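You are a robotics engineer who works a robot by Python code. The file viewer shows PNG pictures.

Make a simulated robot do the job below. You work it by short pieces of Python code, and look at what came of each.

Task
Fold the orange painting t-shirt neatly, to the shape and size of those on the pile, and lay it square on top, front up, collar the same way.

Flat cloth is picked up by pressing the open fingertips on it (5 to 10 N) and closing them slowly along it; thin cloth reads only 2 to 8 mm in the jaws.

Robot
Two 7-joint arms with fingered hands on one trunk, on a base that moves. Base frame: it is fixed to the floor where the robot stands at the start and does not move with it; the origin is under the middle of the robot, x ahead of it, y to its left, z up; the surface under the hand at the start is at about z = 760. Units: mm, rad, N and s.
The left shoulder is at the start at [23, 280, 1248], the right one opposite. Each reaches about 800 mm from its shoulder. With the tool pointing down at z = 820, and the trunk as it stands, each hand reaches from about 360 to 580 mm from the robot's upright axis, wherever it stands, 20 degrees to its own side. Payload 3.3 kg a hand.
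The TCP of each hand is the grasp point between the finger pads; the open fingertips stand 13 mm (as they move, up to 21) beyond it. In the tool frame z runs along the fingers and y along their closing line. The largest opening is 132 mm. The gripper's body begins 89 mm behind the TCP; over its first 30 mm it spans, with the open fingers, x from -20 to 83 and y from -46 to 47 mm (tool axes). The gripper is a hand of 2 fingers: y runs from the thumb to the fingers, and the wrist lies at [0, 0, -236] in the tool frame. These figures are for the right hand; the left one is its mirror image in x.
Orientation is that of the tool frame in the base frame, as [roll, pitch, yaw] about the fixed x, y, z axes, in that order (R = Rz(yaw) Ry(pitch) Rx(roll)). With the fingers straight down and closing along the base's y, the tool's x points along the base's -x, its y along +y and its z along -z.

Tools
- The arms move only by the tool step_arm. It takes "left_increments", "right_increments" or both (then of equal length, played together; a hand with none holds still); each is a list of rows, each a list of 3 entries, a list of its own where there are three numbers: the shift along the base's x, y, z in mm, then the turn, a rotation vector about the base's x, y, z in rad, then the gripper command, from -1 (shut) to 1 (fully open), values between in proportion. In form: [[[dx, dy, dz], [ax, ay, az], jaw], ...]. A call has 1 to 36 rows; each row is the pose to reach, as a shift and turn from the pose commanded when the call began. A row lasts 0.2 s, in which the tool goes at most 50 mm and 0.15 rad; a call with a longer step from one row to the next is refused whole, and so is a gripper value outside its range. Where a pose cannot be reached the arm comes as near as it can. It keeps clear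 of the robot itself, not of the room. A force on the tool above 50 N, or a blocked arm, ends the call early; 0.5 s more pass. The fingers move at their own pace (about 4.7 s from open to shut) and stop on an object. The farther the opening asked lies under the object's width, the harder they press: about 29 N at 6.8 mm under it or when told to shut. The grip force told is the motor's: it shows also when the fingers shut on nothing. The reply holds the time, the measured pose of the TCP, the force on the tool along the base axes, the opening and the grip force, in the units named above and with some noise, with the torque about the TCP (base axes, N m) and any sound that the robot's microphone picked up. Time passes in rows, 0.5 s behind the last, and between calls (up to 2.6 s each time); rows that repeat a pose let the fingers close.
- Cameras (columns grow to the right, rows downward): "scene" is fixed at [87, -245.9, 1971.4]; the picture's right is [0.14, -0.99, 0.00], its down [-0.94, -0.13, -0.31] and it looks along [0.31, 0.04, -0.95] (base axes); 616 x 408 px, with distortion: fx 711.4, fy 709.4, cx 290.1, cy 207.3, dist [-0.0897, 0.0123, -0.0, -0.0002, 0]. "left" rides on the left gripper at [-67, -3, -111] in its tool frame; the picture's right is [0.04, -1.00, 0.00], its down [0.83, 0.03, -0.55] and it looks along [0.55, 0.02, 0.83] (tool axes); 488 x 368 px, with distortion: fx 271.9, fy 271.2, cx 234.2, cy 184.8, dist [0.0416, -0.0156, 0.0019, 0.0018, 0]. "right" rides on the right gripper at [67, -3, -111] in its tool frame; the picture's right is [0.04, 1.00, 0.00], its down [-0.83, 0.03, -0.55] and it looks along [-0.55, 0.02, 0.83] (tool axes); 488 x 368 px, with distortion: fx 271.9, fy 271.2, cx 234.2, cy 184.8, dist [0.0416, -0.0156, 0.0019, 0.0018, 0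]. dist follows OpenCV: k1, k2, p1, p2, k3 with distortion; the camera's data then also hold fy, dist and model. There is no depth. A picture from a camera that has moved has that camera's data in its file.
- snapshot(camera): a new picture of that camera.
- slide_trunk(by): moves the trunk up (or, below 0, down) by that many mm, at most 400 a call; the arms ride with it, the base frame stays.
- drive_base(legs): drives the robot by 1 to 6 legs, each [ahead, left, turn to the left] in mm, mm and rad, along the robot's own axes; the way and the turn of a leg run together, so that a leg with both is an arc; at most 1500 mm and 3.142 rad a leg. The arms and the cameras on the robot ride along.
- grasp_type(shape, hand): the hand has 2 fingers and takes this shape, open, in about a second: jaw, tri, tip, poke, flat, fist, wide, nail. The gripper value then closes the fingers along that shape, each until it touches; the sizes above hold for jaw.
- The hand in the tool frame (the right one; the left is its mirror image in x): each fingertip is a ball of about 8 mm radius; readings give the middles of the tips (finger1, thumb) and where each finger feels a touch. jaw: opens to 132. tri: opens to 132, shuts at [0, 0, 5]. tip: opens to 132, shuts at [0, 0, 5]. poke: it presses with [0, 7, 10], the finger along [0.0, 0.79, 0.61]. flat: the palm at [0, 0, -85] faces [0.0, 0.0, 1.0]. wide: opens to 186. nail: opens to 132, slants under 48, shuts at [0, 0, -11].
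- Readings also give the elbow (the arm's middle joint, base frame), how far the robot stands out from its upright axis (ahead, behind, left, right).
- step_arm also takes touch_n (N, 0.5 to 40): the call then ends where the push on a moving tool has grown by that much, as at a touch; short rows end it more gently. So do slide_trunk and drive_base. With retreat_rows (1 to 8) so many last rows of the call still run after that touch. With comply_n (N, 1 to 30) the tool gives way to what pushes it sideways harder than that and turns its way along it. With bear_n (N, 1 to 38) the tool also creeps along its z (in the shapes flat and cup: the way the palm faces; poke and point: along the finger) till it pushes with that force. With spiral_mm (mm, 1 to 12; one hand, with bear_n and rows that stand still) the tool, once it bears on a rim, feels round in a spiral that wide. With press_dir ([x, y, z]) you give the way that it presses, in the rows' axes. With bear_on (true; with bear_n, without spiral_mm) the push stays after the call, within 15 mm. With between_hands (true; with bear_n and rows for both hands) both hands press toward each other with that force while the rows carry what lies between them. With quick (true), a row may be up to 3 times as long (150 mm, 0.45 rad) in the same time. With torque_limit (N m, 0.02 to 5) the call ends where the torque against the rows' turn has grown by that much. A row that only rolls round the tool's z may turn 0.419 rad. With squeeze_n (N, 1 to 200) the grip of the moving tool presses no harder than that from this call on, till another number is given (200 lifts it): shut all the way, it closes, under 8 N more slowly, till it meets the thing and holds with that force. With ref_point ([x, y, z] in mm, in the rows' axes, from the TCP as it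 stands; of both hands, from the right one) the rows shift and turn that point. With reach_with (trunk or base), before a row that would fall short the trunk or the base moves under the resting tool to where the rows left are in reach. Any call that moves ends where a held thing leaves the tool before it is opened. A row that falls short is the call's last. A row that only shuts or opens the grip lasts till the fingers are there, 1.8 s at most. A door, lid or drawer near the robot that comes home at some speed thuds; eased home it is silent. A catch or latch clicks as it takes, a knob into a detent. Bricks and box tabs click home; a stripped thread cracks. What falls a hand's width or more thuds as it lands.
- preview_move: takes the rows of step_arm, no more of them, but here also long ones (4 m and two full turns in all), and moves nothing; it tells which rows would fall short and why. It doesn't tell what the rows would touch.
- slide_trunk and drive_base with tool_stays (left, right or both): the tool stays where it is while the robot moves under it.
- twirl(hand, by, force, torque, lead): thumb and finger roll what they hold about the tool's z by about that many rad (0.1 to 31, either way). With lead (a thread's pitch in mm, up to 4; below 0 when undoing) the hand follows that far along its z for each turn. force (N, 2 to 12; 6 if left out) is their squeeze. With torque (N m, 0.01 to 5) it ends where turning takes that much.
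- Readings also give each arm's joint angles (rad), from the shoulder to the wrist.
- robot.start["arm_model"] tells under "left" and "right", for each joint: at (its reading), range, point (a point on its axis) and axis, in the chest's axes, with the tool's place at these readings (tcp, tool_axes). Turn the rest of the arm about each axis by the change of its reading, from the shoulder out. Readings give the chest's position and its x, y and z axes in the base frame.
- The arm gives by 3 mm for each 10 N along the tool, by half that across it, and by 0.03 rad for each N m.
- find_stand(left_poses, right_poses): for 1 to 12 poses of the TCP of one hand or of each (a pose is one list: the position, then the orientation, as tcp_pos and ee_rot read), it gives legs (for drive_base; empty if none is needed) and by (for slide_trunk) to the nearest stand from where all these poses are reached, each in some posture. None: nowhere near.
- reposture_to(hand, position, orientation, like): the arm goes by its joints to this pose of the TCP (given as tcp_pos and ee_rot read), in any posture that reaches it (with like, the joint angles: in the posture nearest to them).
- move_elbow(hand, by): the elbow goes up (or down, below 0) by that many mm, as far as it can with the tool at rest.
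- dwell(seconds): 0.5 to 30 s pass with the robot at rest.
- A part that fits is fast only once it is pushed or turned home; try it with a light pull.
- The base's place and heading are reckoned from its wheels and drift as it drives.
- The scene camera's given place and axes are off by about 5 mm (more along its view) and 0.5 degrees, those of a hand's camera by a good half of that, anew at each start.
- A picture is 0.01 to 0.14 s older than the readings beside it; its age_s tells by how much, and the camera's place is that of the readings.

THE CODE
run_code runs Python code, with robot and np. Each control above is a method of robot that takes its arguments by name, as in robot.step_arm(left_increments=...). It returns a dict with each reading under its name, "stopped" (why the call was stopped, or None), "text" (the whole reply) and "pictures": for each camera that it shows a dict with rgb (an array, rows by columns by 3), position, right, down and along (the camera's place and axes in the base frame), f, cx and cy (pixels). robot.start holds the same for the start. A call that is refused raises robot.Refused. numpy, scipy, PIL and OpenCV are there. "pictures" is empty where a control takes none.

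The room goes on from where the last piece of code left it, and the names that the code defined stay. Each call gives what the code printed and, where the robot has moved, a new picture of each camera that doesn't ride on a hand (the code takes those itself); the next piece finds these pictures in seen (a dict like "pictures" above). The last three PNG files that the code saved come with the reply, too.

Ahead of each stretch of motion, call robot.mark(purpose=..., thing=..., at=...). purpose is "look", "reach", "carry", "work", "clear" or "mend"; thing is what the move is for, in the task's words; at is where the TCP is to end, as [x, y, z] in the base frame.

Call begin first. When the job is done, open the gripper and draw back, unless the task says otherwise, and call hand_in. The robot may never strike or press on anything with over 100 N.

Request:
begin()

```text
The code runs in /workdir/runs/start0.
time: 0.0
left_tcp_pos: [282.5, -30.3, 1052.2]
left_ee_rot: [-3.142, 0.0, -3.142]
left_force: [0.0, 0.0, 0.0]
left_ft_torque: [0.0, 0.0, 0.0]
left_grip_width: 132.0
left_finger_force: 0.0
left_shape: jaw
left_fingertips: [[0.1, 74.4, 5.0], [-0.2, -75.0, 5.2]]
left_joint angles: [2.053, -0.251, -1.604, 1.587, -1.403, 0.447, -1.272]
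left_elbow: [269.0, 180.0, 1371.0]
right_tcp_pos: [274.6, -414.2, 986.0]
right_ee_rot: [3.142, 0.0, 3.142]
right_force: [0.0, 0.0, 0.0]
right_ft_torque: [0.0, 0.0, 0.0]
right_grip_width: 132.0
right_finger_force: 0.1
right_shape: jaw
right_fingertips: [[-0.4, 73.6, 4.9], [-0.2, -74.6, 5.3]]
right_joint angles: [-0.463, 2.138, 0.309, 2.283, -1.066, 0.223, 0.993]
right_elbow: [122.0, -521.0, 1381.0]
trunk travel left (down, up): [-529.0, 232.0]
robot x, y, heading: [-1.0, 1.0, 0.001]
stands out: [370.0, 280.0, 340.0, 600.0]
chest position: [6.6, -2.9, 1247.2]
chest axes: [[0.9999, 0.0, -0.0168], [0.0, 1.0, 0.0023], [0.0168, -0.0023, 0.9999]]
at 0 s; pictures: scene
```

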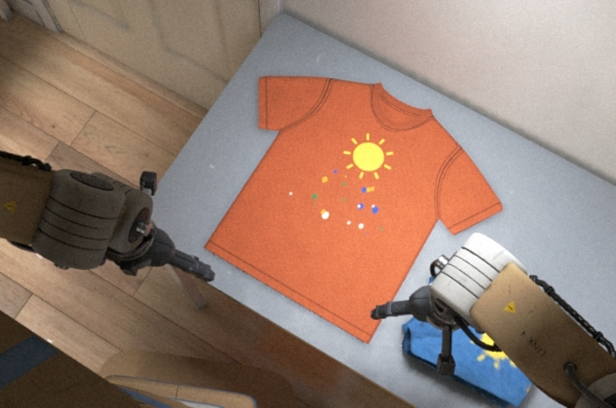

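```python
import numpy as np, cv2, json
from PIL import Image
print(robot.start.keys())
print({k:(v if k not in('pictures',) else None) for k,v in robot.start.items() if k not in ('text',)})
sc=robot.start['pictures']['scene']
print({k:v for k,v in sc.items() if k!='rgb'})
Image.fromarray(sc['rgb']).resize((1848,1224),Image.LANCZOS).save('scene0.png')
pl=robot.snapshot(camera='left'); pr=robot.snapshot(camera='right')
print(pl.keys())
for n,p in (('left',pl),('right',pr)):
    q=p['pictures'][n]
    print({k:v for k,v in q.items() if k!='rgb'})
    Image.fromarray(q['rgb']).resize((976,736),Image.LANCZOS).save(n+'0.png')
```

```text
dict_keys(['stopped', 'text', 'time', 'left_tcp_pos', 'left_ee_rot', 'left_force', 'left_ft_torque', 'left_grip_width', 'left_finger_force', 'left_shape', 'left_fingertips', 'left_joint angles', 'left_elbow', 'right_tcp_pos', 'right_ee_rot', 'right_force', 'right_ft_torque', 'right_grip_width', 'right_finger_force', 'right_shape', 'right_fingertips', 'right_joint angles', 'right_elbow', 'trunk travel left (down, up)', 'robot x, y, heading', 'stands out', 'chest position', 'chest axes', 'pictures', 'arm_model'])
{'stopped': None, 'time': 0.0, 'left_tcp_pos': [282.5, -30.3, 1052.2], 'left_ee_rot': [-3.142, 0.0, -3.142], 'left_force': [0.0, 0.0, 0.0], 'left_ft_torque': [0.0, 0.0, 0.0], 'left_grip_width': 132.0, 'left_finger_force': 0.0, 'left_shape': 'jaw', 'left_fingertips': [[0.1, 74.4, 5.0], [-0.2, -75.0, 5.2]], 'left_joint angles': [2.053, -0.251, -1.604, 1.587, -1.403, 0.447, -1.272], 'left_elbow': [269.0, 180.0, 1371.0], 'right_tcp_pos': [274.6, -414.2, 986.0], 'right_ee_rot': [3.142, 0.0, 3.142], 'right_force': [0.0, 0.0, 0.0], 'right_ft_torque': [0.0, 0.0, 0.0], 'right_grip_width': 132.0, 'right_finger_force': 0.1, 'right_shape': 'jaw',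 'right_fingertips': [[-0.4, 73.6, 4.9], [-0.2, -74.6, 5.3]], 'right_joint angles': [-0.463, 2.138, 0.309, 2.283, -1.066, 0.223, 0.993], 'right_elbow': [122.0, -521.0, 1381.0], 'trunk travel left (down, up)': [-529.0, 232.0], 'robot x, y, heading': [-1.0, 1.0, 0.001], 'stands out': [370.0, 280.0, 340.0, 600.0], 'chest position': [6.6, -2.9, 1247.2], 'chest axes': [[0.9999, 0.0, -0.0168], [0.0, 1.0, 0.0023], [0.0168, -0.0023, 0.9999]], 'pictures': None, 'arm_model': {'left': {'at': [2.05268, -0.25098, -1.60361, 1.5865, -1.40307, 0.44663, -1.27269], 'range': [[-1.15192, 2.96706], [-0.40143, 2.56563], [-2.56563, 2.56563], [0.03491, 2.51327], [-1.46608, 1.46608], [-2.00713, 2.00713], [-3.00197, 3.00197]], 'point': [[16.3, 217.1, 0.4], [16.3, 283.1, 0.3], [91.2, 261.5, 39.7], [260.1, 183.7, 127.8], [241.1, -14.8, 111.0], [271.6, -24.1, 47.8], [272.6, -24.4, -7.2]], 'axis': [[0.0, -1.0, 0.0023], [-0.466, 0.0021, 0.8848], [-0.857, 0.2474, -0.452], [0.4729, 0.0297, -0.8806], [-0.8537, 0.2625, -0.4497], [0.2937, 0.9559, 0.0004], [-0.019, 0.0055, 0.9998]], 'slides': [False, False, False, False, False, False, False], 'tcp': [276.1, -25.4, -188.6], 'tool_axes': [[-0.9998, 0.0, -0.019], [0.0001, 1.0, -0.0055], [0.019, -0.0055, -0.9998]]}, 'right': {'at': [-0.46338, 2.13855, 0.30805, 2.28272, -1.06657, 0.22253, 0.99327], 'range': [[-1.15192, 2.96706], [-0.40143, 2.56563], [-2.56563, 2.56563], [0.03491, 2.51327], [-1.46608, 1.46608], [-2.00713, 2.00713], [-3.00197, 3.00197]], 'point': [[16.3, -211.3, 1.4], [16.3, -277.3, 1.6], [37.2, -350.9, 43.8], [113.2, -517.9, 136.9], [250.4, -399.7, 51.9], [264.8, -408.5, -16.8], [265.9, -408.8, -71.8]], 'axis': [[0.0, -1.0, 0.0023], [-0.8959, 0.0011, 0.4443], [0.2389, -0.842, 0.4837], [0.0854, 0.5144, 0.8533], [0.8128, -0.5313, 0.239], [0.5458, 0.8379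, 0.0066], [0.0193, -0.0047, -0.9998]], 'slides': [False, False, False, False, False, False, False], 'tcp': [269.4, -409.6, -253.1], 'tool_axes': [[-0.9998, -0.0002, -0.0193], [-0.0001, 1.0, -0.0047], [0.0193, -0.0047, -0.9998]]}}}
{'position': array([  87. , -245.9, 1971.4]), 'right': array([ 0.1384, -0.9904,  0.    ]), 'down': array([-0.9401, -0.1314, -0.3146]), 'along': array([ 0.3116,  0.0436, -0.9492]), 'f': 711.4, 'cx': 290.1, 'cy': 207.3, 'fy': 709.4, 'dist': array([-0.0897,  0.0123, -0.    , -0.0002,  0.    ]), 'model': 'radial', 'age_s': 0.093}
dict_keys(['stopped', 'text', 'taken', 'pictures'])
{'position': array([ 349.4,  -32.5, 1162.8]), 'right': array([-4.030e-02, -9.992e-01,  8.000e-04]), 'down': array([-0.8326,  0.034 ,  0.5528]), 'along': array([-0.5524,  0.0217, -0.8333]), 'f': 271.9, 'cx': 234.2, 'cy': 184.8, 'fy': 271.2, 'dist': array([ 0.0416, -0.0156,  0.0019,  0.0018,  0.    ]), 'model': 'radial', 'age_s': 0.022}
{'position': array([ 208.2, -416.8, 1096.8]), 'right': array([-4.150e-02,  9.992e-01, -2.000e-04]), 'down': array([0.8322, 0.0347, 0.5533]), 'along': array([ 0.5528,  0.0228, -0.8329]), 'f': 271.9, 'cx': 234.2, 'cy': 184.8, 'fy': 271.2, 'dist': array([ 0.0416, -0.0156,  0.0019,  0.0018,  0.    ]), 'model': 'radial', 'age_s': 0.017}
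at 0 s; pictures: scene0.png, left0.png, right0.png
```

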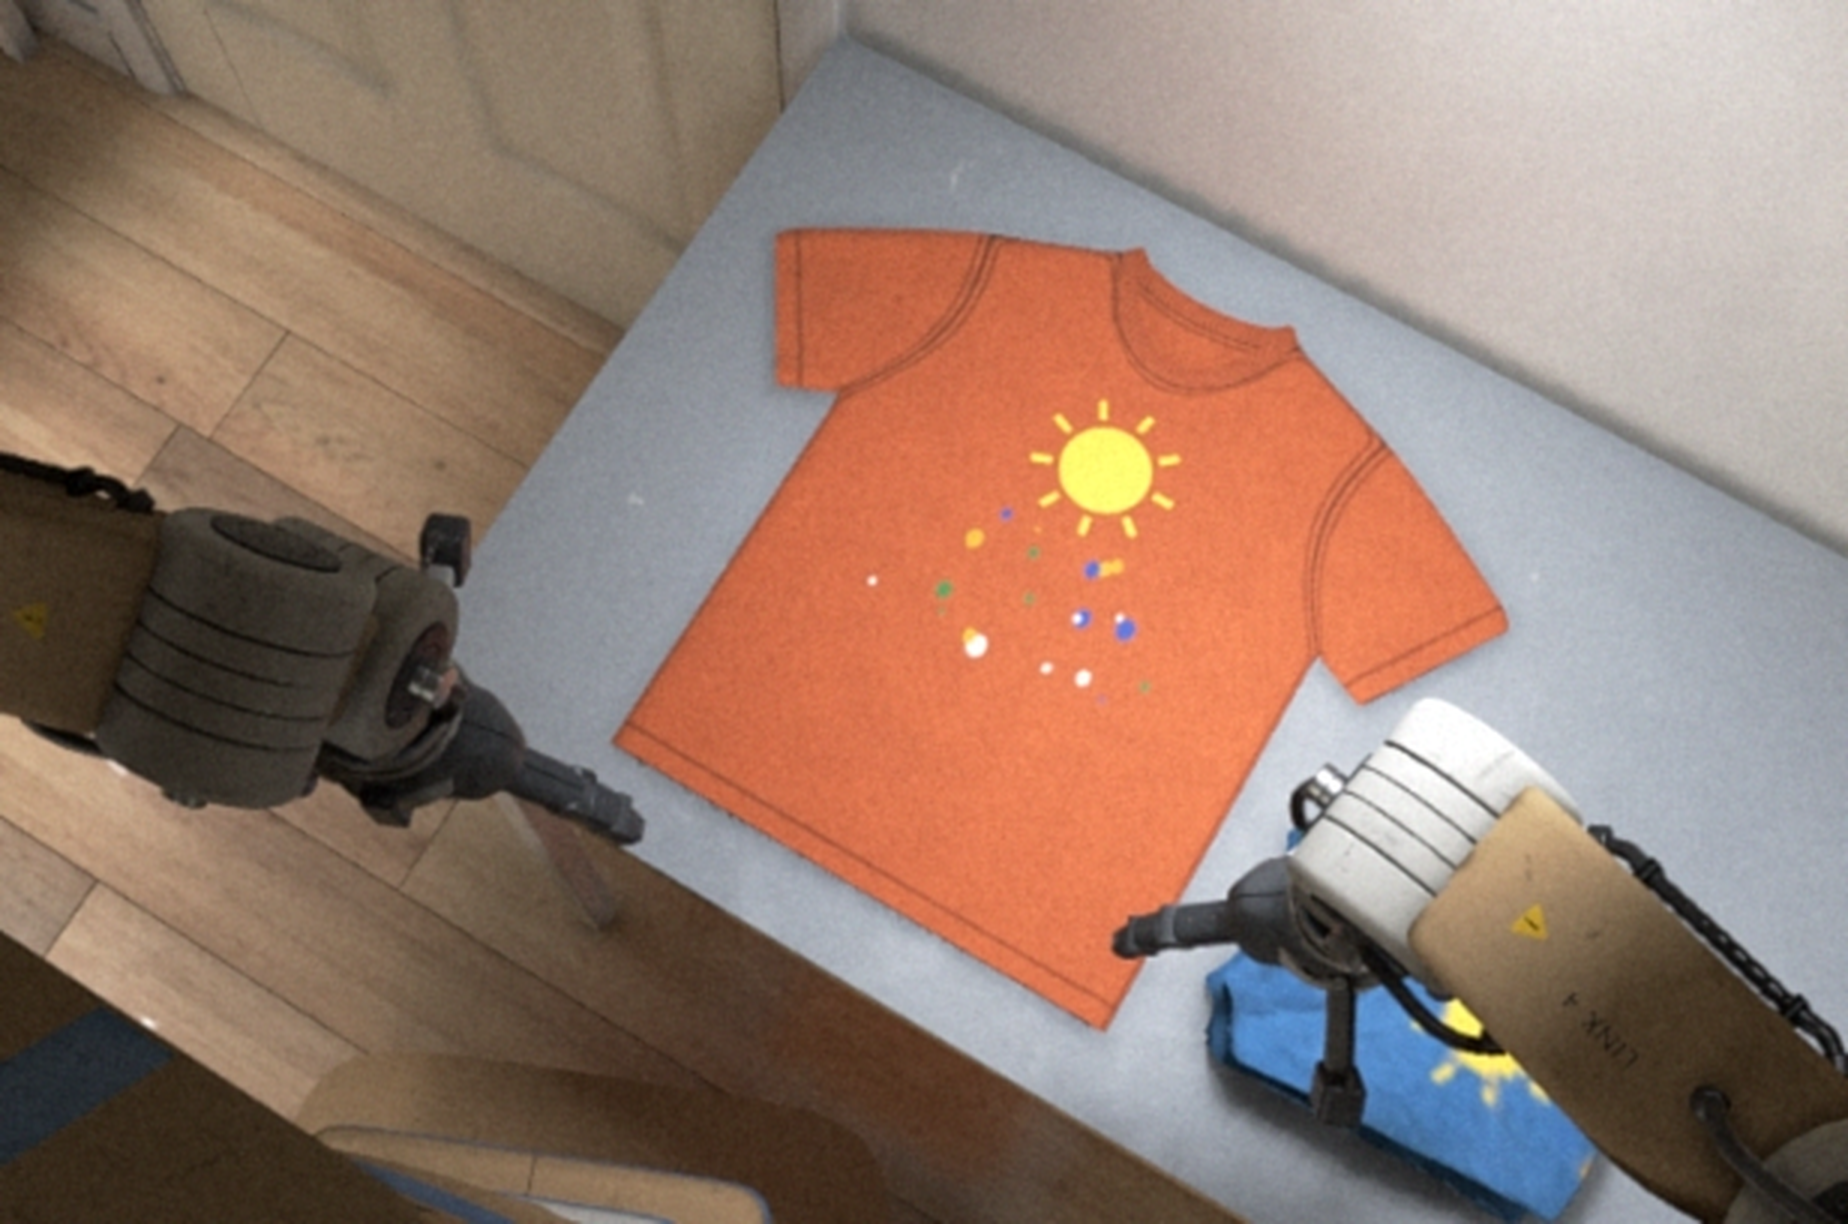

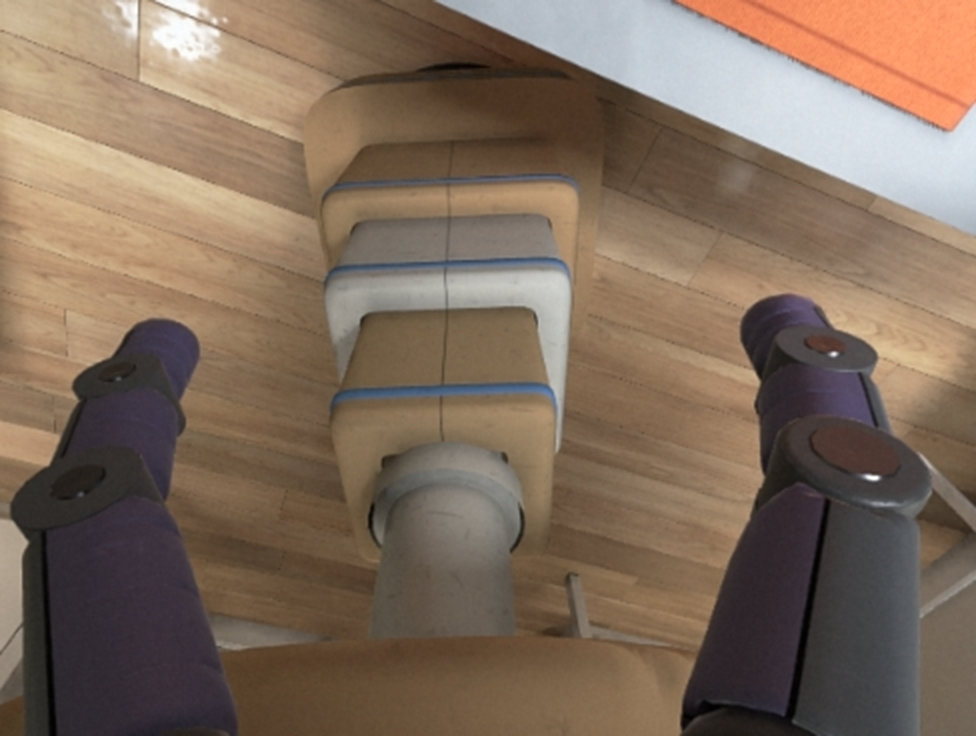

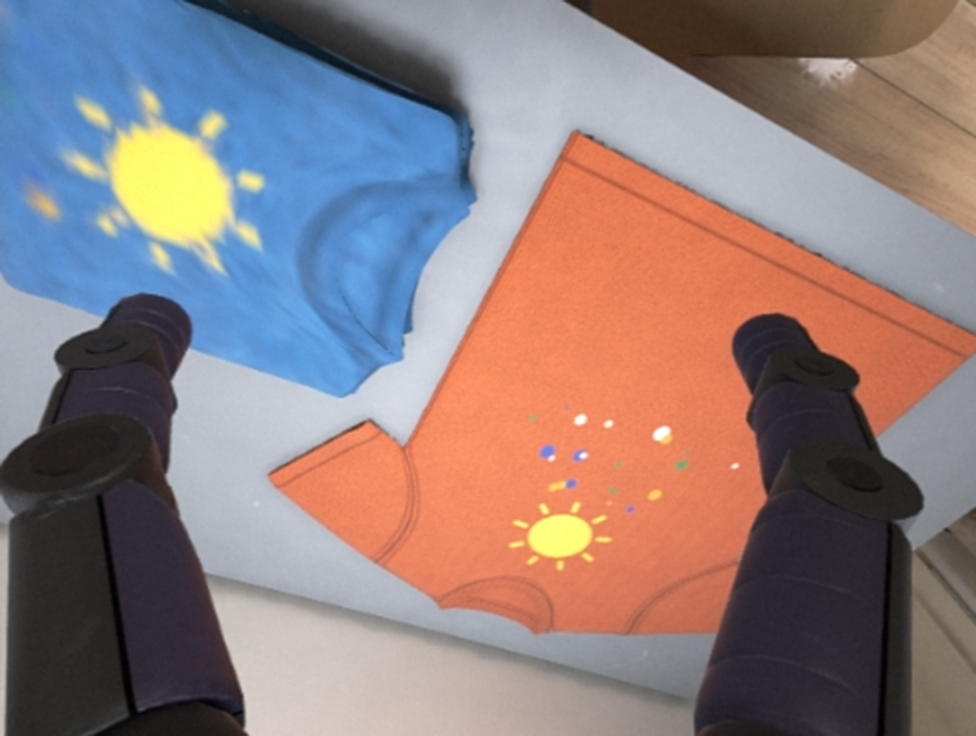

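```python
def proj(c,P):
    P=np.asarray(P,float); d=P-c['position']
    x=d@c['right']; y=d@c['down']; z=d@c['along']
    x=x/z;y=y/z
    k1,k2,p1,p2,k3=c['dist']; r2=x*x+y*y
    s=1+k1*r2+k2*r2**2+k3*r2**3
    xd=x*s+2*p1*x*y+p2*(r2+2*x*x); yd=y*s+p1*(r2+2*y*y)+2*p2*x*y
    u=c['f']*xd+c['cx']; v=c['fy']*yd+c['cy']
    bad=(z<=1)|(r2>2.2)
    u=np.where(bad,-1e4,u); v=np.where(bad,-1e4,v)
    return np.stack([u,v],-1)
def ray(c,uv):
    K=np.array([[c['f'],0,c['cx']],[0,c['fy'],c['cy']],[0,0,1.]])
    p=cv2.undistortPoints(np.array(uv,float).reshape(-1,1,2),K,np.array(c['dist'],float)).reshape(-1,2)
    d=p[:,:1]*c['right']+p[:,1:]*c['down']+c['along']
    return d/np.linalg.norm(d,axis=1,keepdims=True)
def unproj(c,uv,z=760):
    d=ray(c,uv); t=(z-c['position'][2])/d[:,2]
    return c['position']+d*t[:,None]
def tri(cs,uvs):
    A=np.zeros((3,3));b=np.zeros(3);L=[]
    for c,uv in zip(cs,uvs):
        d=ray(c,[uv])[0];M=np.eye(3)-np.outer(d,d);A+=M;b+=M@c['position'];L.append((M,c['position']))
    p=np.linalg.solve(A,b)
    return p,[np.linalg.norm(M@(p-o)) for M,o in L]
sc0=sc; r0=pr['pictures']['right']; l0=pl['pictures']['left']
S=lambda u,v:((u+.5)/3-.5,(v+.5)/3-.5)
H=lambda u,v:((u+.5)/2-.5,(v+.5)/2-.5)
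pts={'hemR':((1106,1030),(575,130)),'sun':((1105,470),(560,536)),'white':((976,645),(662,433)),'armpitR':((1319,658),(405,447)),'slvRlow':((1362,704),(369,420)),'slvRtop':((1508,627),(269,476)),'colR':((1292,327),(441,609)),'colL':((1143,249),(536,633)),'w2':((872,580),(735,466)),'w3':((1083,678),(580,420))}
for k,(a,b) in pts.items():
    p,e=tri([sc0,r0],[S(*a),H(*b)]); print(k,p.round(1),np.round(e,1),unproj(sc0,[S(*a)])[0].round(1),unproj(r0,[H(*b)])[0].round(1))
print('left cam hemR',unproj(l0,[H(950,131)]))
for k,a in {'hemL':(613,741),'armpitL':(837,393),'slvLlow':(778,384),'slvLtop':(777,233),'shL':(997,236),'shR':(1380,443),'tblFarL':(845,35),'tblL':(470,555),'tblnear1':(640,857),'tblnear2':(1245,1222),'tblfar':(1845,560)}.items():
    print(k,unproj(sc0,[S(*a)])[0].round(1))
```

```text
hemR [ 262.6 -354.8  764.4] [0.8 0.8] [ 262.5 -355.2  760. ] [ 264.2 -354.   760. ]
sun [ 598.1 -318.6  771.7] [0.8 0.8] [ 602.7 -318.6  760. ] [ 612.7 -315.8  760. ]
white [ 477.5 -254.7  768.8] [1.1 1.1] [ 479.5 -254.   760. ] [ 485.6 -251.   760. ]
armpitR [ 493.6 -454.8  778. ] [0.2 0.2] [ 499.7 -458.1  760. ] [ 509.7 -456.8  760. ]
slvRlow [ 469.5 -481.9  776.1] [0.6 0.6] [ 474.6 -485.7  760. ] [ 482.4 -484.6  760. ]
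slvRtop [ 528.8 -565.2  777.7] [0.7 0.7] [ 535.2 -570.6  760. ] [ 546.7 -572.7  760. ]
colR [ 709.5 -423.8  773.7] [0.2 0.2] [ 716.6 -425.6  760. ] [ 730.8 -424.3  760. ]
colL [ 751.8 -325.4  770.9] [1. 1.] [ 758.2 -327.   760. ] [ 769.2 -321.4  760. ]
w2 [ 509.8 -187.9  767.9] [1. 1.] [ 511.8 -186.9  760. ] [ 518.1 -183.   760. ]
w3 [ 465.4 -320.1  771. ] [1.6 1.6] [ 467.8 -319.5  760. ] [ 475.4 -318.   760. ]
left cam hemR [[ 263.59832874 -353.11518465  760.        ]]
hemL [391. -50. 760.]
armpitL [ 631.1 -148.3  760. ]
slvLlow [ 632.1 -111.1  760. ]
slvLtop [736.9 -94.2 760. ]
shL [ 754.3 -233.6  760. ]
shR [ 644.8 -485.8  760. ]
tblFarL [ 890.3 -116.   760. ]
tblL [494.1  56.7 760. ]
tblnear1 [324.6 -77.6 760. ]
tblnear2 [ 167.2 -443.   760. ]
tblfar [ 608.2 -778.5  760. ]
at 0 s; pictures: none, as the robot has not moved
```

```python
TH=np.radians(-22.9)
EV=np.array([np.cos(TH),np.sin(TH),0]); EU=np.array([np.sin(TH),-np.cos(TH),0]); EZ=np.array([0,0,1.])
O=np.array([326.7,-202.6,0])
def W(u,v,z): return O+u*EU+v*EV+z*EZ
def T(p): p=np.asarray(p,float)-O; return np.stack([p@EU,p@EV,p[...,2]],-1)
def top(c,z=762,ur=(-400,700),vr=(-150,600),s=1.5,grid=50,name=None):
    us=np.arange(ur[0],ur[1],1/s); vs=np.arange(vr[1],vr[0],-1/s)
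    U,V=np.meshgrid(us,vs)
    P=O+U[...,None]*EU+V[...,None]*EV+z*EZ
    uv=proj(c,P).astype(np.float32)
    im=cv2.remap(np.ascontiguousarray(c['rgb']),uv[...,0],uv[...,1],cv2.INTER_CUBIC)
    if grid:
        ov=im.copy()
        for u in range(int(np.ceil(ur[0]/grid))*grid,ur[1],grid):
            x=int(round((u-ur[0])*s)); cv2.line(ov,(x,0),(x,im.shape[0]),(255,255,255),1)
        for v in range(int(np.ceil(vr[0]/grid))*grid,vr[1],grid):
            y=int(round((vr[1]-v)*s)); cv2.line(ov,(0,y),(im.shape[1],y),(255,255,255),1)
        im=cv2.addWeighted(im,.75,ov,.25,0)
        for u in range(int(np.ceil(ur[0]/grid))*grid,ur[1],grid):
            cv2.putText(im,str(u),(int((u-ur[0])*s)+2,12),0,.4,(0,255,0),1)
        for v in range(int(np.ceil(vr[0]/grid))*grid,vr[1],grid):
            cv2.putText(im,str(v),(2,int((vr[1]-v)*s)-2),0,.4,(0,255,0),1)
    if name: Image.fromarray(im).save(name)
    return im
top(sc0,762,name='t_scene.png'); top(r0,762,name='t_right.png')
print(T([0,0,0]))
a=cv2.resize(sc0['rgb'][250:408,380:560],None,fx=7,fy=7,interpolation=cv2.INTER_CUBIC); Image.fromarray(a).save('pile.png')
```

```text
[ -59.50536866 -379.7877843     0.        ]
at 0 s; pictures: t_scene.png, t_right.png, pile.png
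```

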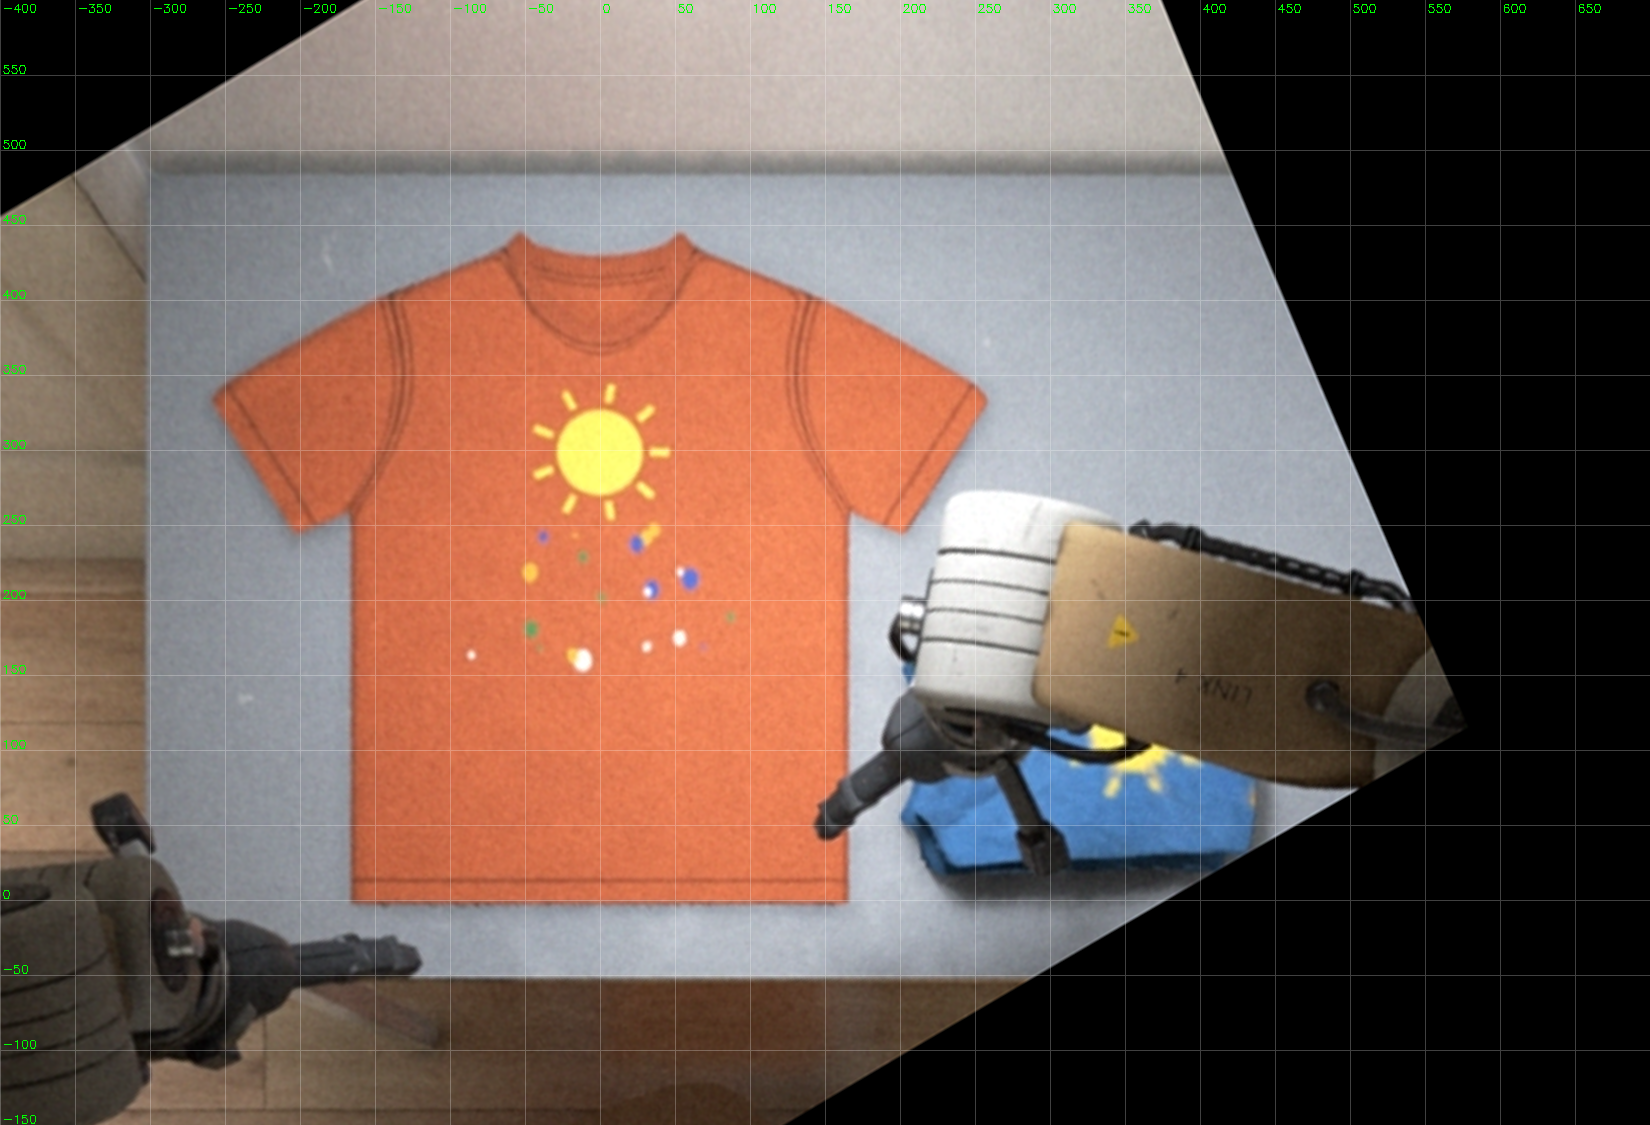

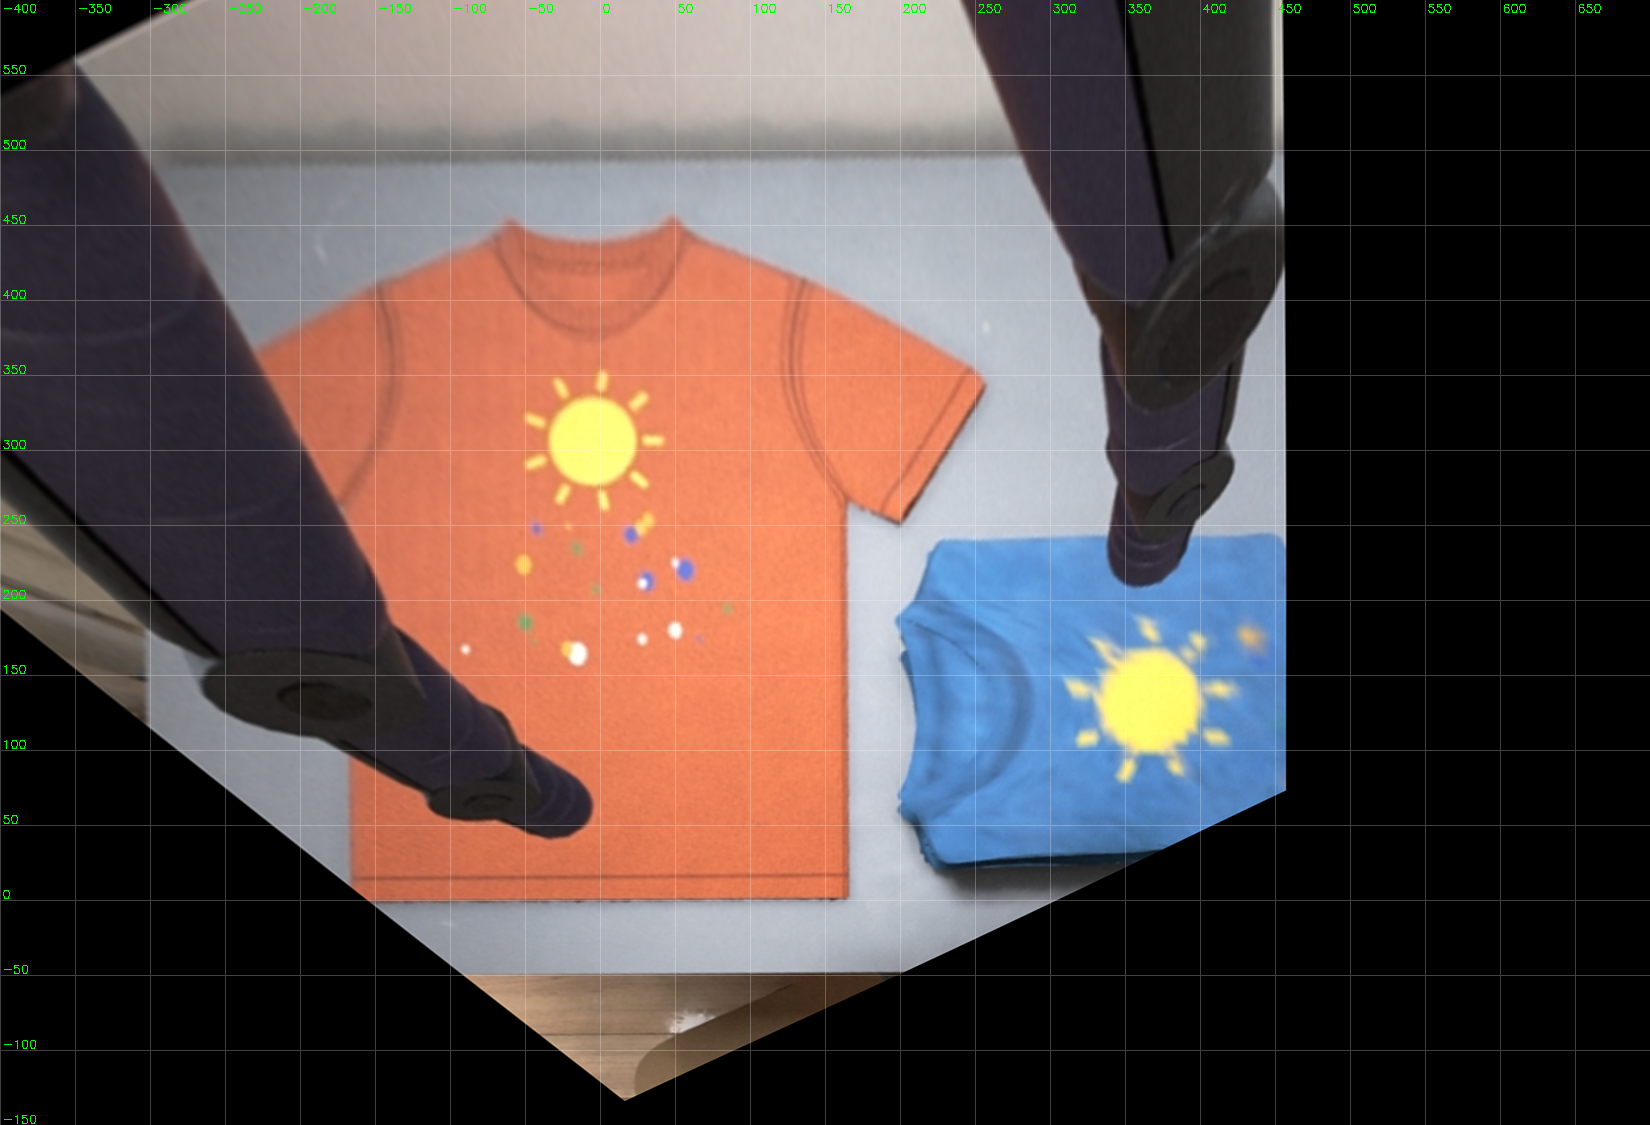

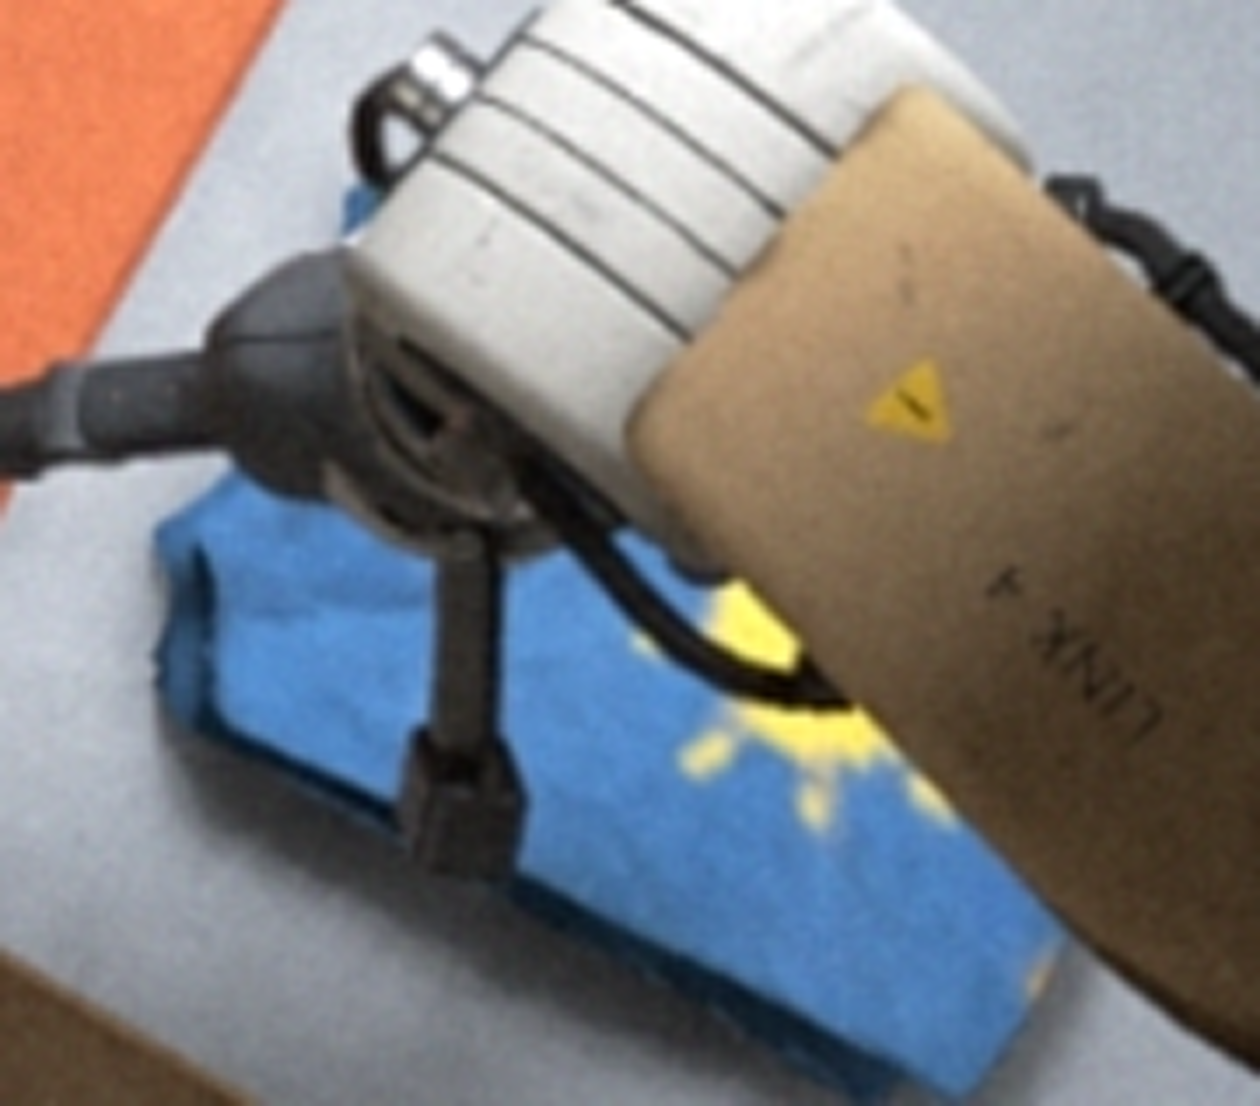

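```python
P7=lambda u,v:(380+(u+.5)/7-.5,250+(v+.5)/7-.5)
for k,(a,b) in {'near shoulder':(P7(222,722),H(456,121)),'collar tip':(P7(157,532),H(471,208)),'ray1':(P7(705,757),H(212,124)),'ray2':(P7(815,800),H(149,101)),'far collar':(P7(352,190),H(402,358))}.items():
    p,e=tri([sc0,r0],[a,b]); print(k,T(p).round(1),np.round(e,1))
for z in (805,815):
    print(z,'scene',T(unproj(sc0,[P7(222,722),P7(157,532),P7(960,1098),P7(1062,940),P7(352,190)],z)).round(0).tolist())
    print(z,'right',T(unproj(r0,[H(456,121),H(471,208),H(402,358),H(345,397),H(8,284),H(168,186),H(185,0)],z)).round(0).tolist())
top(r0,812,ur=(150,500),vr=(-30,270),s=3,grid=25,name='t_pile.png')
# robot body from left cam
for z in (200,300,400,500,600,700,800,900):
    print(z,unproj(l0,[H(450,68),H(305,125),H(602,100),H(450,141),H(450,181),H(324,198),H(578,190),H(445,261),H(445,387)],z)[:,:2].round(0).tolist())
for z in (200,300,400,500,600,700):
    print('sc',z,unproj(sc0,[S(380,1052),S(850,1125),S(535,1157),S(760,1200),S(320,1132)],z)[:,:2].round(0).tolist())
for z in (0,):
    print('leg foot',T(unproj(sc0,[S(603,922)],0)))
```

```text
near shoulder [230.7  14.6 817.6] [2.5 2.5]
collar tip [200.7  54.6 786.6] [4.9 4.9]
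ray1 [326.4  57.9 841.4] [2. 2.]
ray2 [354.6  63.4 833.3] [1.4 1.4]
far collar [202.7 136.7 835.3] [5.6 5.6]
805 scene [[232.0, 14.0, 805.0], [198.0, 46.0, 805.0], [420.0, 25.0, 805.0], [425.0, 69.0, 805.0], [200.0, 143.0, 805.0]]
805 right [[229.0, 19.0, 805.0], [204.0, 54.0, 805.0], [203.0, 159.0, 805.0], [226.0, 204.0, 805.0], [425.0, 208.0, 805.0], [352.0, 112.0, 805.0], [357.0, 26.0, 805.0]]
815 scene [[231.0, 13.0, 815.0], [198.0, 44.0, 815.0], [418.0, 23.0, 815.0], [423.0, 67.0, 815.0], [199.0, 140.0, 815.0]]
815 right [[230.0, 17.0, 815.0], [206.0, 52.0, 815.0], [204.0, 153.0, 815.0], [227.0, 196.0, 815.0], [419.0, 200.0, 815.0], [348.0, 107.0, 815.0], [353.0, 24.0, 815.0]]
200 [[273.0, -0.0], [201.0, 240.0], [218.0, -239.0], [168.0, 6.0], [104.0, 9.0], [84.0, 231.0], [79.0, -211.0], [-41.0, 27.0], [-331.0, 46.0]]
300 [[280.0, -4.0], [216.0, 211.0], [231.0, -217.0], [187.0, 2.0], [129.0, 5.0], [111.0, 204.0], [107.0, -193.0], [-1.0, 21.0], [-260.0, 38.0]]
400 [[288.0, -7.0], [232.0, 183.0], [245.0, -196.0], [206.0, -2.0], [155.0, 1.0], [139.0, 177.0], [135.0, -174.0], [40.0, 15.0], [-189.0, 30.0]]
500 [[296.0, -10.0], [247.0, 155.0], [259.0, -174.0], [224.0, -6.0], [180.0, -4.0], [166.0, 149.0], [163.0, -156.0], [80.0, 9.0], [-119.0, 22.0]]
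600 [[304.0, -14.0], [263.0, 127.0], [272.0, -153.0], [243.0, -10.0], [206.0, -8.0], [194.0, 122.0], [191.0, -137.0], [121.0, 3.0], [-48.0, 13.0]]
700 [[312.0, -17.0], [278.0, 98.0], [286.0, -132.0], [262.0, -14.0], [231.0, -12.0], [222.0, 94.0], [219.0, -118.0], [162.0, -4.0], [22.0, 5.0]]
800 [[320.0, -20.0], [294.0, 70.0], [300.0, -110.0], [281.0, -18.0], [257.0, -17.0], [249.0, 67.0], [248.0, -100.0], [202.0, -10.0], [93.0, -3.0]]
900 [[328.0, -24.0], [309.0, 42.0], [313.0, -89.0], [300.0, -22.0], [282.0, -21.0], [277.0, 40.0], [276.0, -81.0], [243.0, -16.0], [164.0, -11.0]]
sc 200 [[241.0, 186.0], [238.0, -207.0], [176.0, 43.0], [169.0, -144.0], [170.0, 221.0]]
sc 300 [[233.0, 161.0], [230.0, -209.0], [171.0, 26.0], [164.0, -149.0], [165.0, 195.0]]
sc 400 [[224.0, 137.0], [221.0, -212.0], [166.0, 10.0], [159.0, -155.0], [161.0, 169.0]]
sc 500 [[215.0, 112.0], [212.0, -214.0], [161.0, -6.0], [155.0, -161.0], [156.0, 142.0]]
sc 600 [[207.0, 88.0], [204.0, -216.0], [156.0, -22.0], [150.0, -167.0], [151.0, 116.0]]
sc 700 [[198.0, 64.0], [195.0, -218.0], [151.0, -39.0], [146.0, -173.0], [147.0, 90.0]]
leg foot [[-265.72867982  -24.36075196    0.        ]]
at 0 s; pictures: t_pile.png
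```

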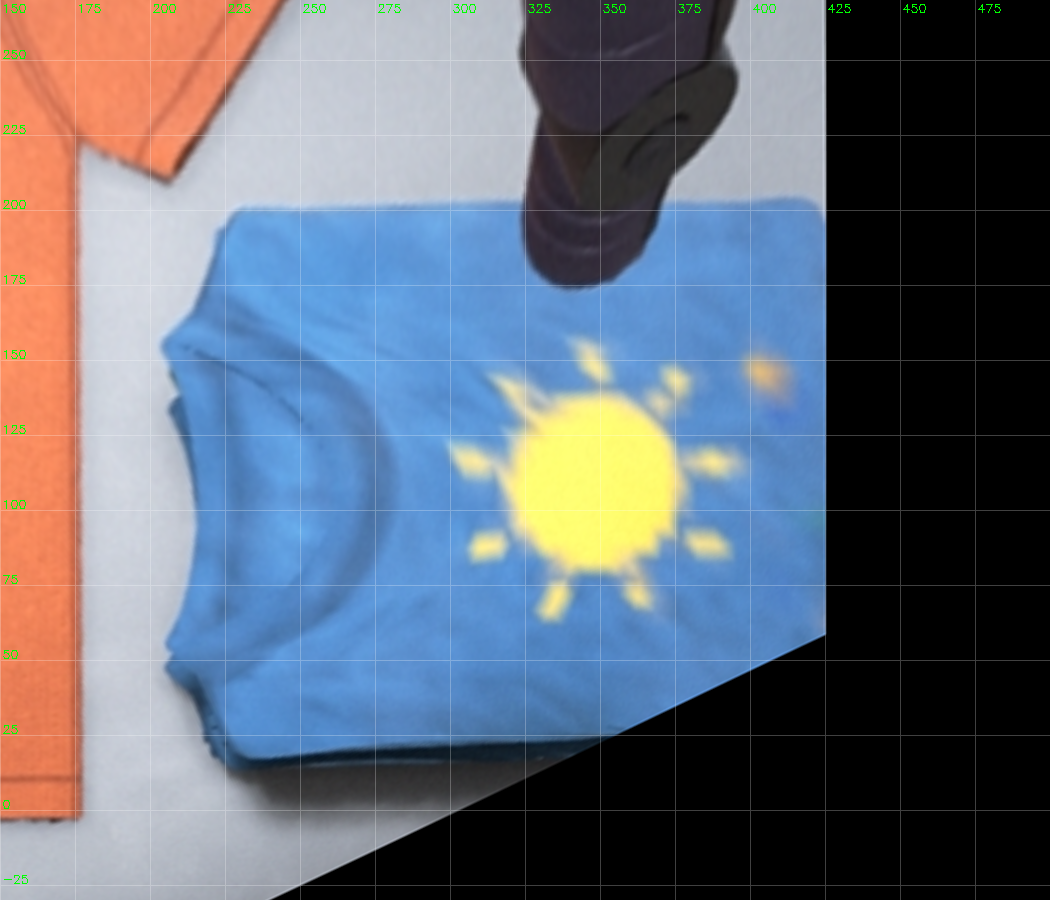

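```python
from scipy.spatial.transform import Rotation as Rot
from scipy.optimize import least_squares
AM=robot.start['arm_model']
def rod(a,t):
    K=np.array([[0,-a[2],a[1]],[a[2],0,-a[0]],[-a[1],a[0],0]]); return np.eye(3)+np.sin(t)*K+(1-np.cos(t))*K@K
MD={}
for h in('left','right'):
    m=AM[h]; ax=np.array(m['axis']); ax/=np.linalg.norm(ax,axis=1,keepdims=True)
    MD[h]=dict(at=np.array(m['at']),rng=np.array(m['range']),pt=np.array(m['point']),ax=ax,tcp=np.array(m['tcp']),R=Rot.from_matrix(np.array(m['tool_axes']).T).as_matrix())
def fk(h,q,full=False):
    m=MD[h]; R=np.eye(3); t=np.zeros(3); P=[];A=[]
    for i in range(7):
        P.append(R@m['pt'][i]+t); A.append(R@m['ax'][i])
        Ri=rod(m['ax'][i],q[i]-m['at'][i]); t=t+R@(m['pt'][i]-Ri@m['pt'][i]); R=R@Ri
    p=R@m['tcp']+t; Rt=R@m['R']
    return (p,Rt,np.array(P),np.array(A)) if full else (p,Rt)
for h in('left','right'):
    p,R,P,A=fk(h,np.zeros(7),True); print(h,p.round(0),R.round(2).tolist()); print(P.round(0).tolist()); print(A.round(2).tolist())
def ik(h,p,R,q0,it=80,mar=0.05,wn=0.0):
    m=MD[h]; lo=m['rng'][:,0]+mar; hi=m['rng'][:,1]-mar; q=np.clip(np.array(q0,float),lo,hi)
    for k in range(it):
        pp,RR,P,A=fk(h,q,True)
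        e=np.r_[p-pp,200*Rot.from_matrix(R@RR.T).as_rotvec()]
        if np.linalg.norm(e)<0.3: break
        J=np.vstack([np.cross(A,pp-P).T,200*A.T])
        act=np.ones(7)
        for _ in range(3):
            Ja=J*act; dq=Ja.T@np.linalg.solve(Ja@Ja.T+100*np.eye(6),e)
            bad=((q<=lo+1e-6)&(dq<0))|((q>=hi-1e-6)&(dq>0))
            if not bad.any(): break
            act[bad]=0
        s=np.abs(dq).max()
        if s>.3: dq*=.3/s
        q=np.clip(q+dq,lo,hi)
    return q,np.linalg.norm(e)
r=robot.preview_move(right_increments=[[[300,0,-200],[0,0,0],1]]); print(r['text'])
r=robot.preview_move(right_increments=[[[150,0,-200],[0,0,0],1]]); print(r)
```

```text
left [  18.  281. -796.] [[0.0, 1.0, 0.0], [1.0, -0.0, -0.0], [-0.0, 0.0, -1.0]]
[[16.0, 217.0, 0.0], [16.0, 283.0, 0.0], [17.0, 283.0, -87.0], [45.0, 282.0, -291.0], [18.0, 282.0, -489.0], [18.0, 282.0, -560.0], [18.0, 282.0, -615.0]]
[[0.0, -1.0, 0.0], [1.0, 0.0, 0.0], [-0.0, 0.0, 1.0], [0.0, -1.0, 0.0], [1.0, -0.0, 0.0], [-0.0, -1.0, 0.0], [-0.0, 0.0, 1.0]]
right [  19. -279. -795.] [[-0.0, 1.0, 0.0], [1.0, 0.0, -0.0], [-0.0, 0.0, -1.0]]
[[16.0, -211.0, 1.0], [16.0, -277.0, 2.0], [17.0, -277.0, -86.0], [45.0, -278.0, -289.0], [18.0, -278.0, -488.0], [18.0, -279.0, -558.0], [18.0, -279.0, -613.0]]
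[[0.0, -1.0, 0.0], [-1.0, 0.0, -0.0], [0.0, -0.0, -1.0], [-0.0, -1.0, 0.0], [-1.0, -0.0, -0.0], [-0.0, -1.0, 0.0], [0.0, -0.0, -1.0]]
right hand would fall short: row 1 (row 1: joint 1, 2 at its end (1 is at the shoulder); short by 174.0 mm and 0.0 rad; the last pose is in reach with the trunk moved by -150.0 mm; with reach_with the robot looks for a place from which the rows are in reach)
right fingertips at the last pose, as now bent (base frame): [[573.0, -339.0, 783.0], [573.0, -487.0, 783.0]]
{'stopped': None, 'text': 'right hand would fall short: row 1 (row 1: joint 1, 2 at its end (1 is at the shoulder); short by 72.0 mm and 0.0 rad; another posture of the arm reaches the last pose; with reach_with the robot looks for a place from which the rows are in reach)\nright fingertips at the last pose, as now bent (base frame): [[423.0, -339.0, 783.0], [423.0, -487.0, 783.0]]', 'right hand would fall short': 'row 1 (row 1: joint 1, 2 at its end (1 is at the shoulder); short by 72.0 mm and 0.0 rad; another posture of the arm reaches the last pose; with reach_with the robot looks for a place from which the rows are in reach)', 'right fingertips at the last pose, as now bent (base frame)': [[423.0, -339.0, 783.0], [423.0, -487.0, 783.0]], 'pictures': {}}
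at 0 s; pictures: scene
```

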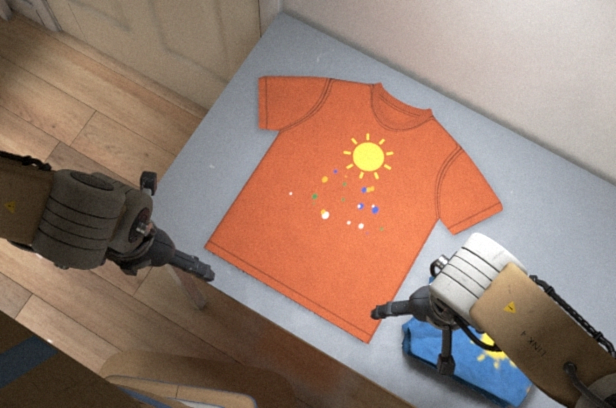

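```python
import time
def Rtool(close_ang,lean,roll=0.0,flip=False):
    """table-frame orientation. closing axis (tool y) at angle close_ang from +u (CCW); lean: about closing axis, fingers toward the axis' left normal (+v when close_ang=0); roll: fingers toward +closing axis"""
    c=np.array([np.cos(close_ang),np.sin(close_ang),0]); n=np.array([-c[1],c[0],0])
    z=-np.cos(lean)*EZ+np.sin(lean)*n; y=c.copy()
    z,y=np.cos(roll)*z+np.sin(roll)*y, np.cos(roll)*y-np.sin(roll)*z
    if flip: y=-y
    return np.stack([np.cross(y,z),y,z],1)
MT=np.stack([EU,EV,EZ],1)   # table->base
def chestpose(st):
    u,v,hd,dz=st  # hd: heading left of +v
    x=np.array([-np.sin(hd),np.cos(hd),0]); y=np.array([-np.cos(hd),-np.sin(hd),0])
    return np.array([u,v,1247.2+dz])+7*x, np.stack([x,y,EZ],1)
rng=np.random.default_rng(0)
SEEDS={'right':[np.array(s) for s in ([1.0,.6,0,.8,0,-.8,0],[.3,1.2,.8,1.4,-.8,0,0],[1.4,.3,1.4,1.2,-1.2,0,0],[.5,.4,0,1.4,0,-1.5,0],[0,1.8,.3,2,-1,.2,1])]}
SEEDS['left']=None
print(fk('right',[1,.6,.5,1,-.3,-.4,.2])[0],fk('left',[1,.6,-.5,1,-.3,-.4,-.2])[0],fk('left',[1,.6,-.5,1,.3,-.4,-.2])[0])
print(fk('right',[1,.6,.5,1,-.3,-.4,.2])[1].round(2),fk('left',[1,.6,-.5,1,.3,-.4,-.2])[1].round(2))
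import os; print(os.cpu_count())
try:
    import numba; print('numba')
except Exception as e: print(e)
```

```text
[ 613.14677748 -724.69595691   46.83354172] [ 734.52567548  443.97952751 -130.24990886] [707.31031673 567.79274187 -16.13489843]
[[ 0.44 -0.22  0.87]
 [ 0.88 -0.09 -0.47]
 [ 0.18  0.97  0.15]] [[-0.4   0.23  0.89]
 [ 0.58 -0.69  0.44]
 [ 0.71  0.69  0.14]]
2
No module named 'numba'
at 0 s; pictures: none, as the robot has not moved
```

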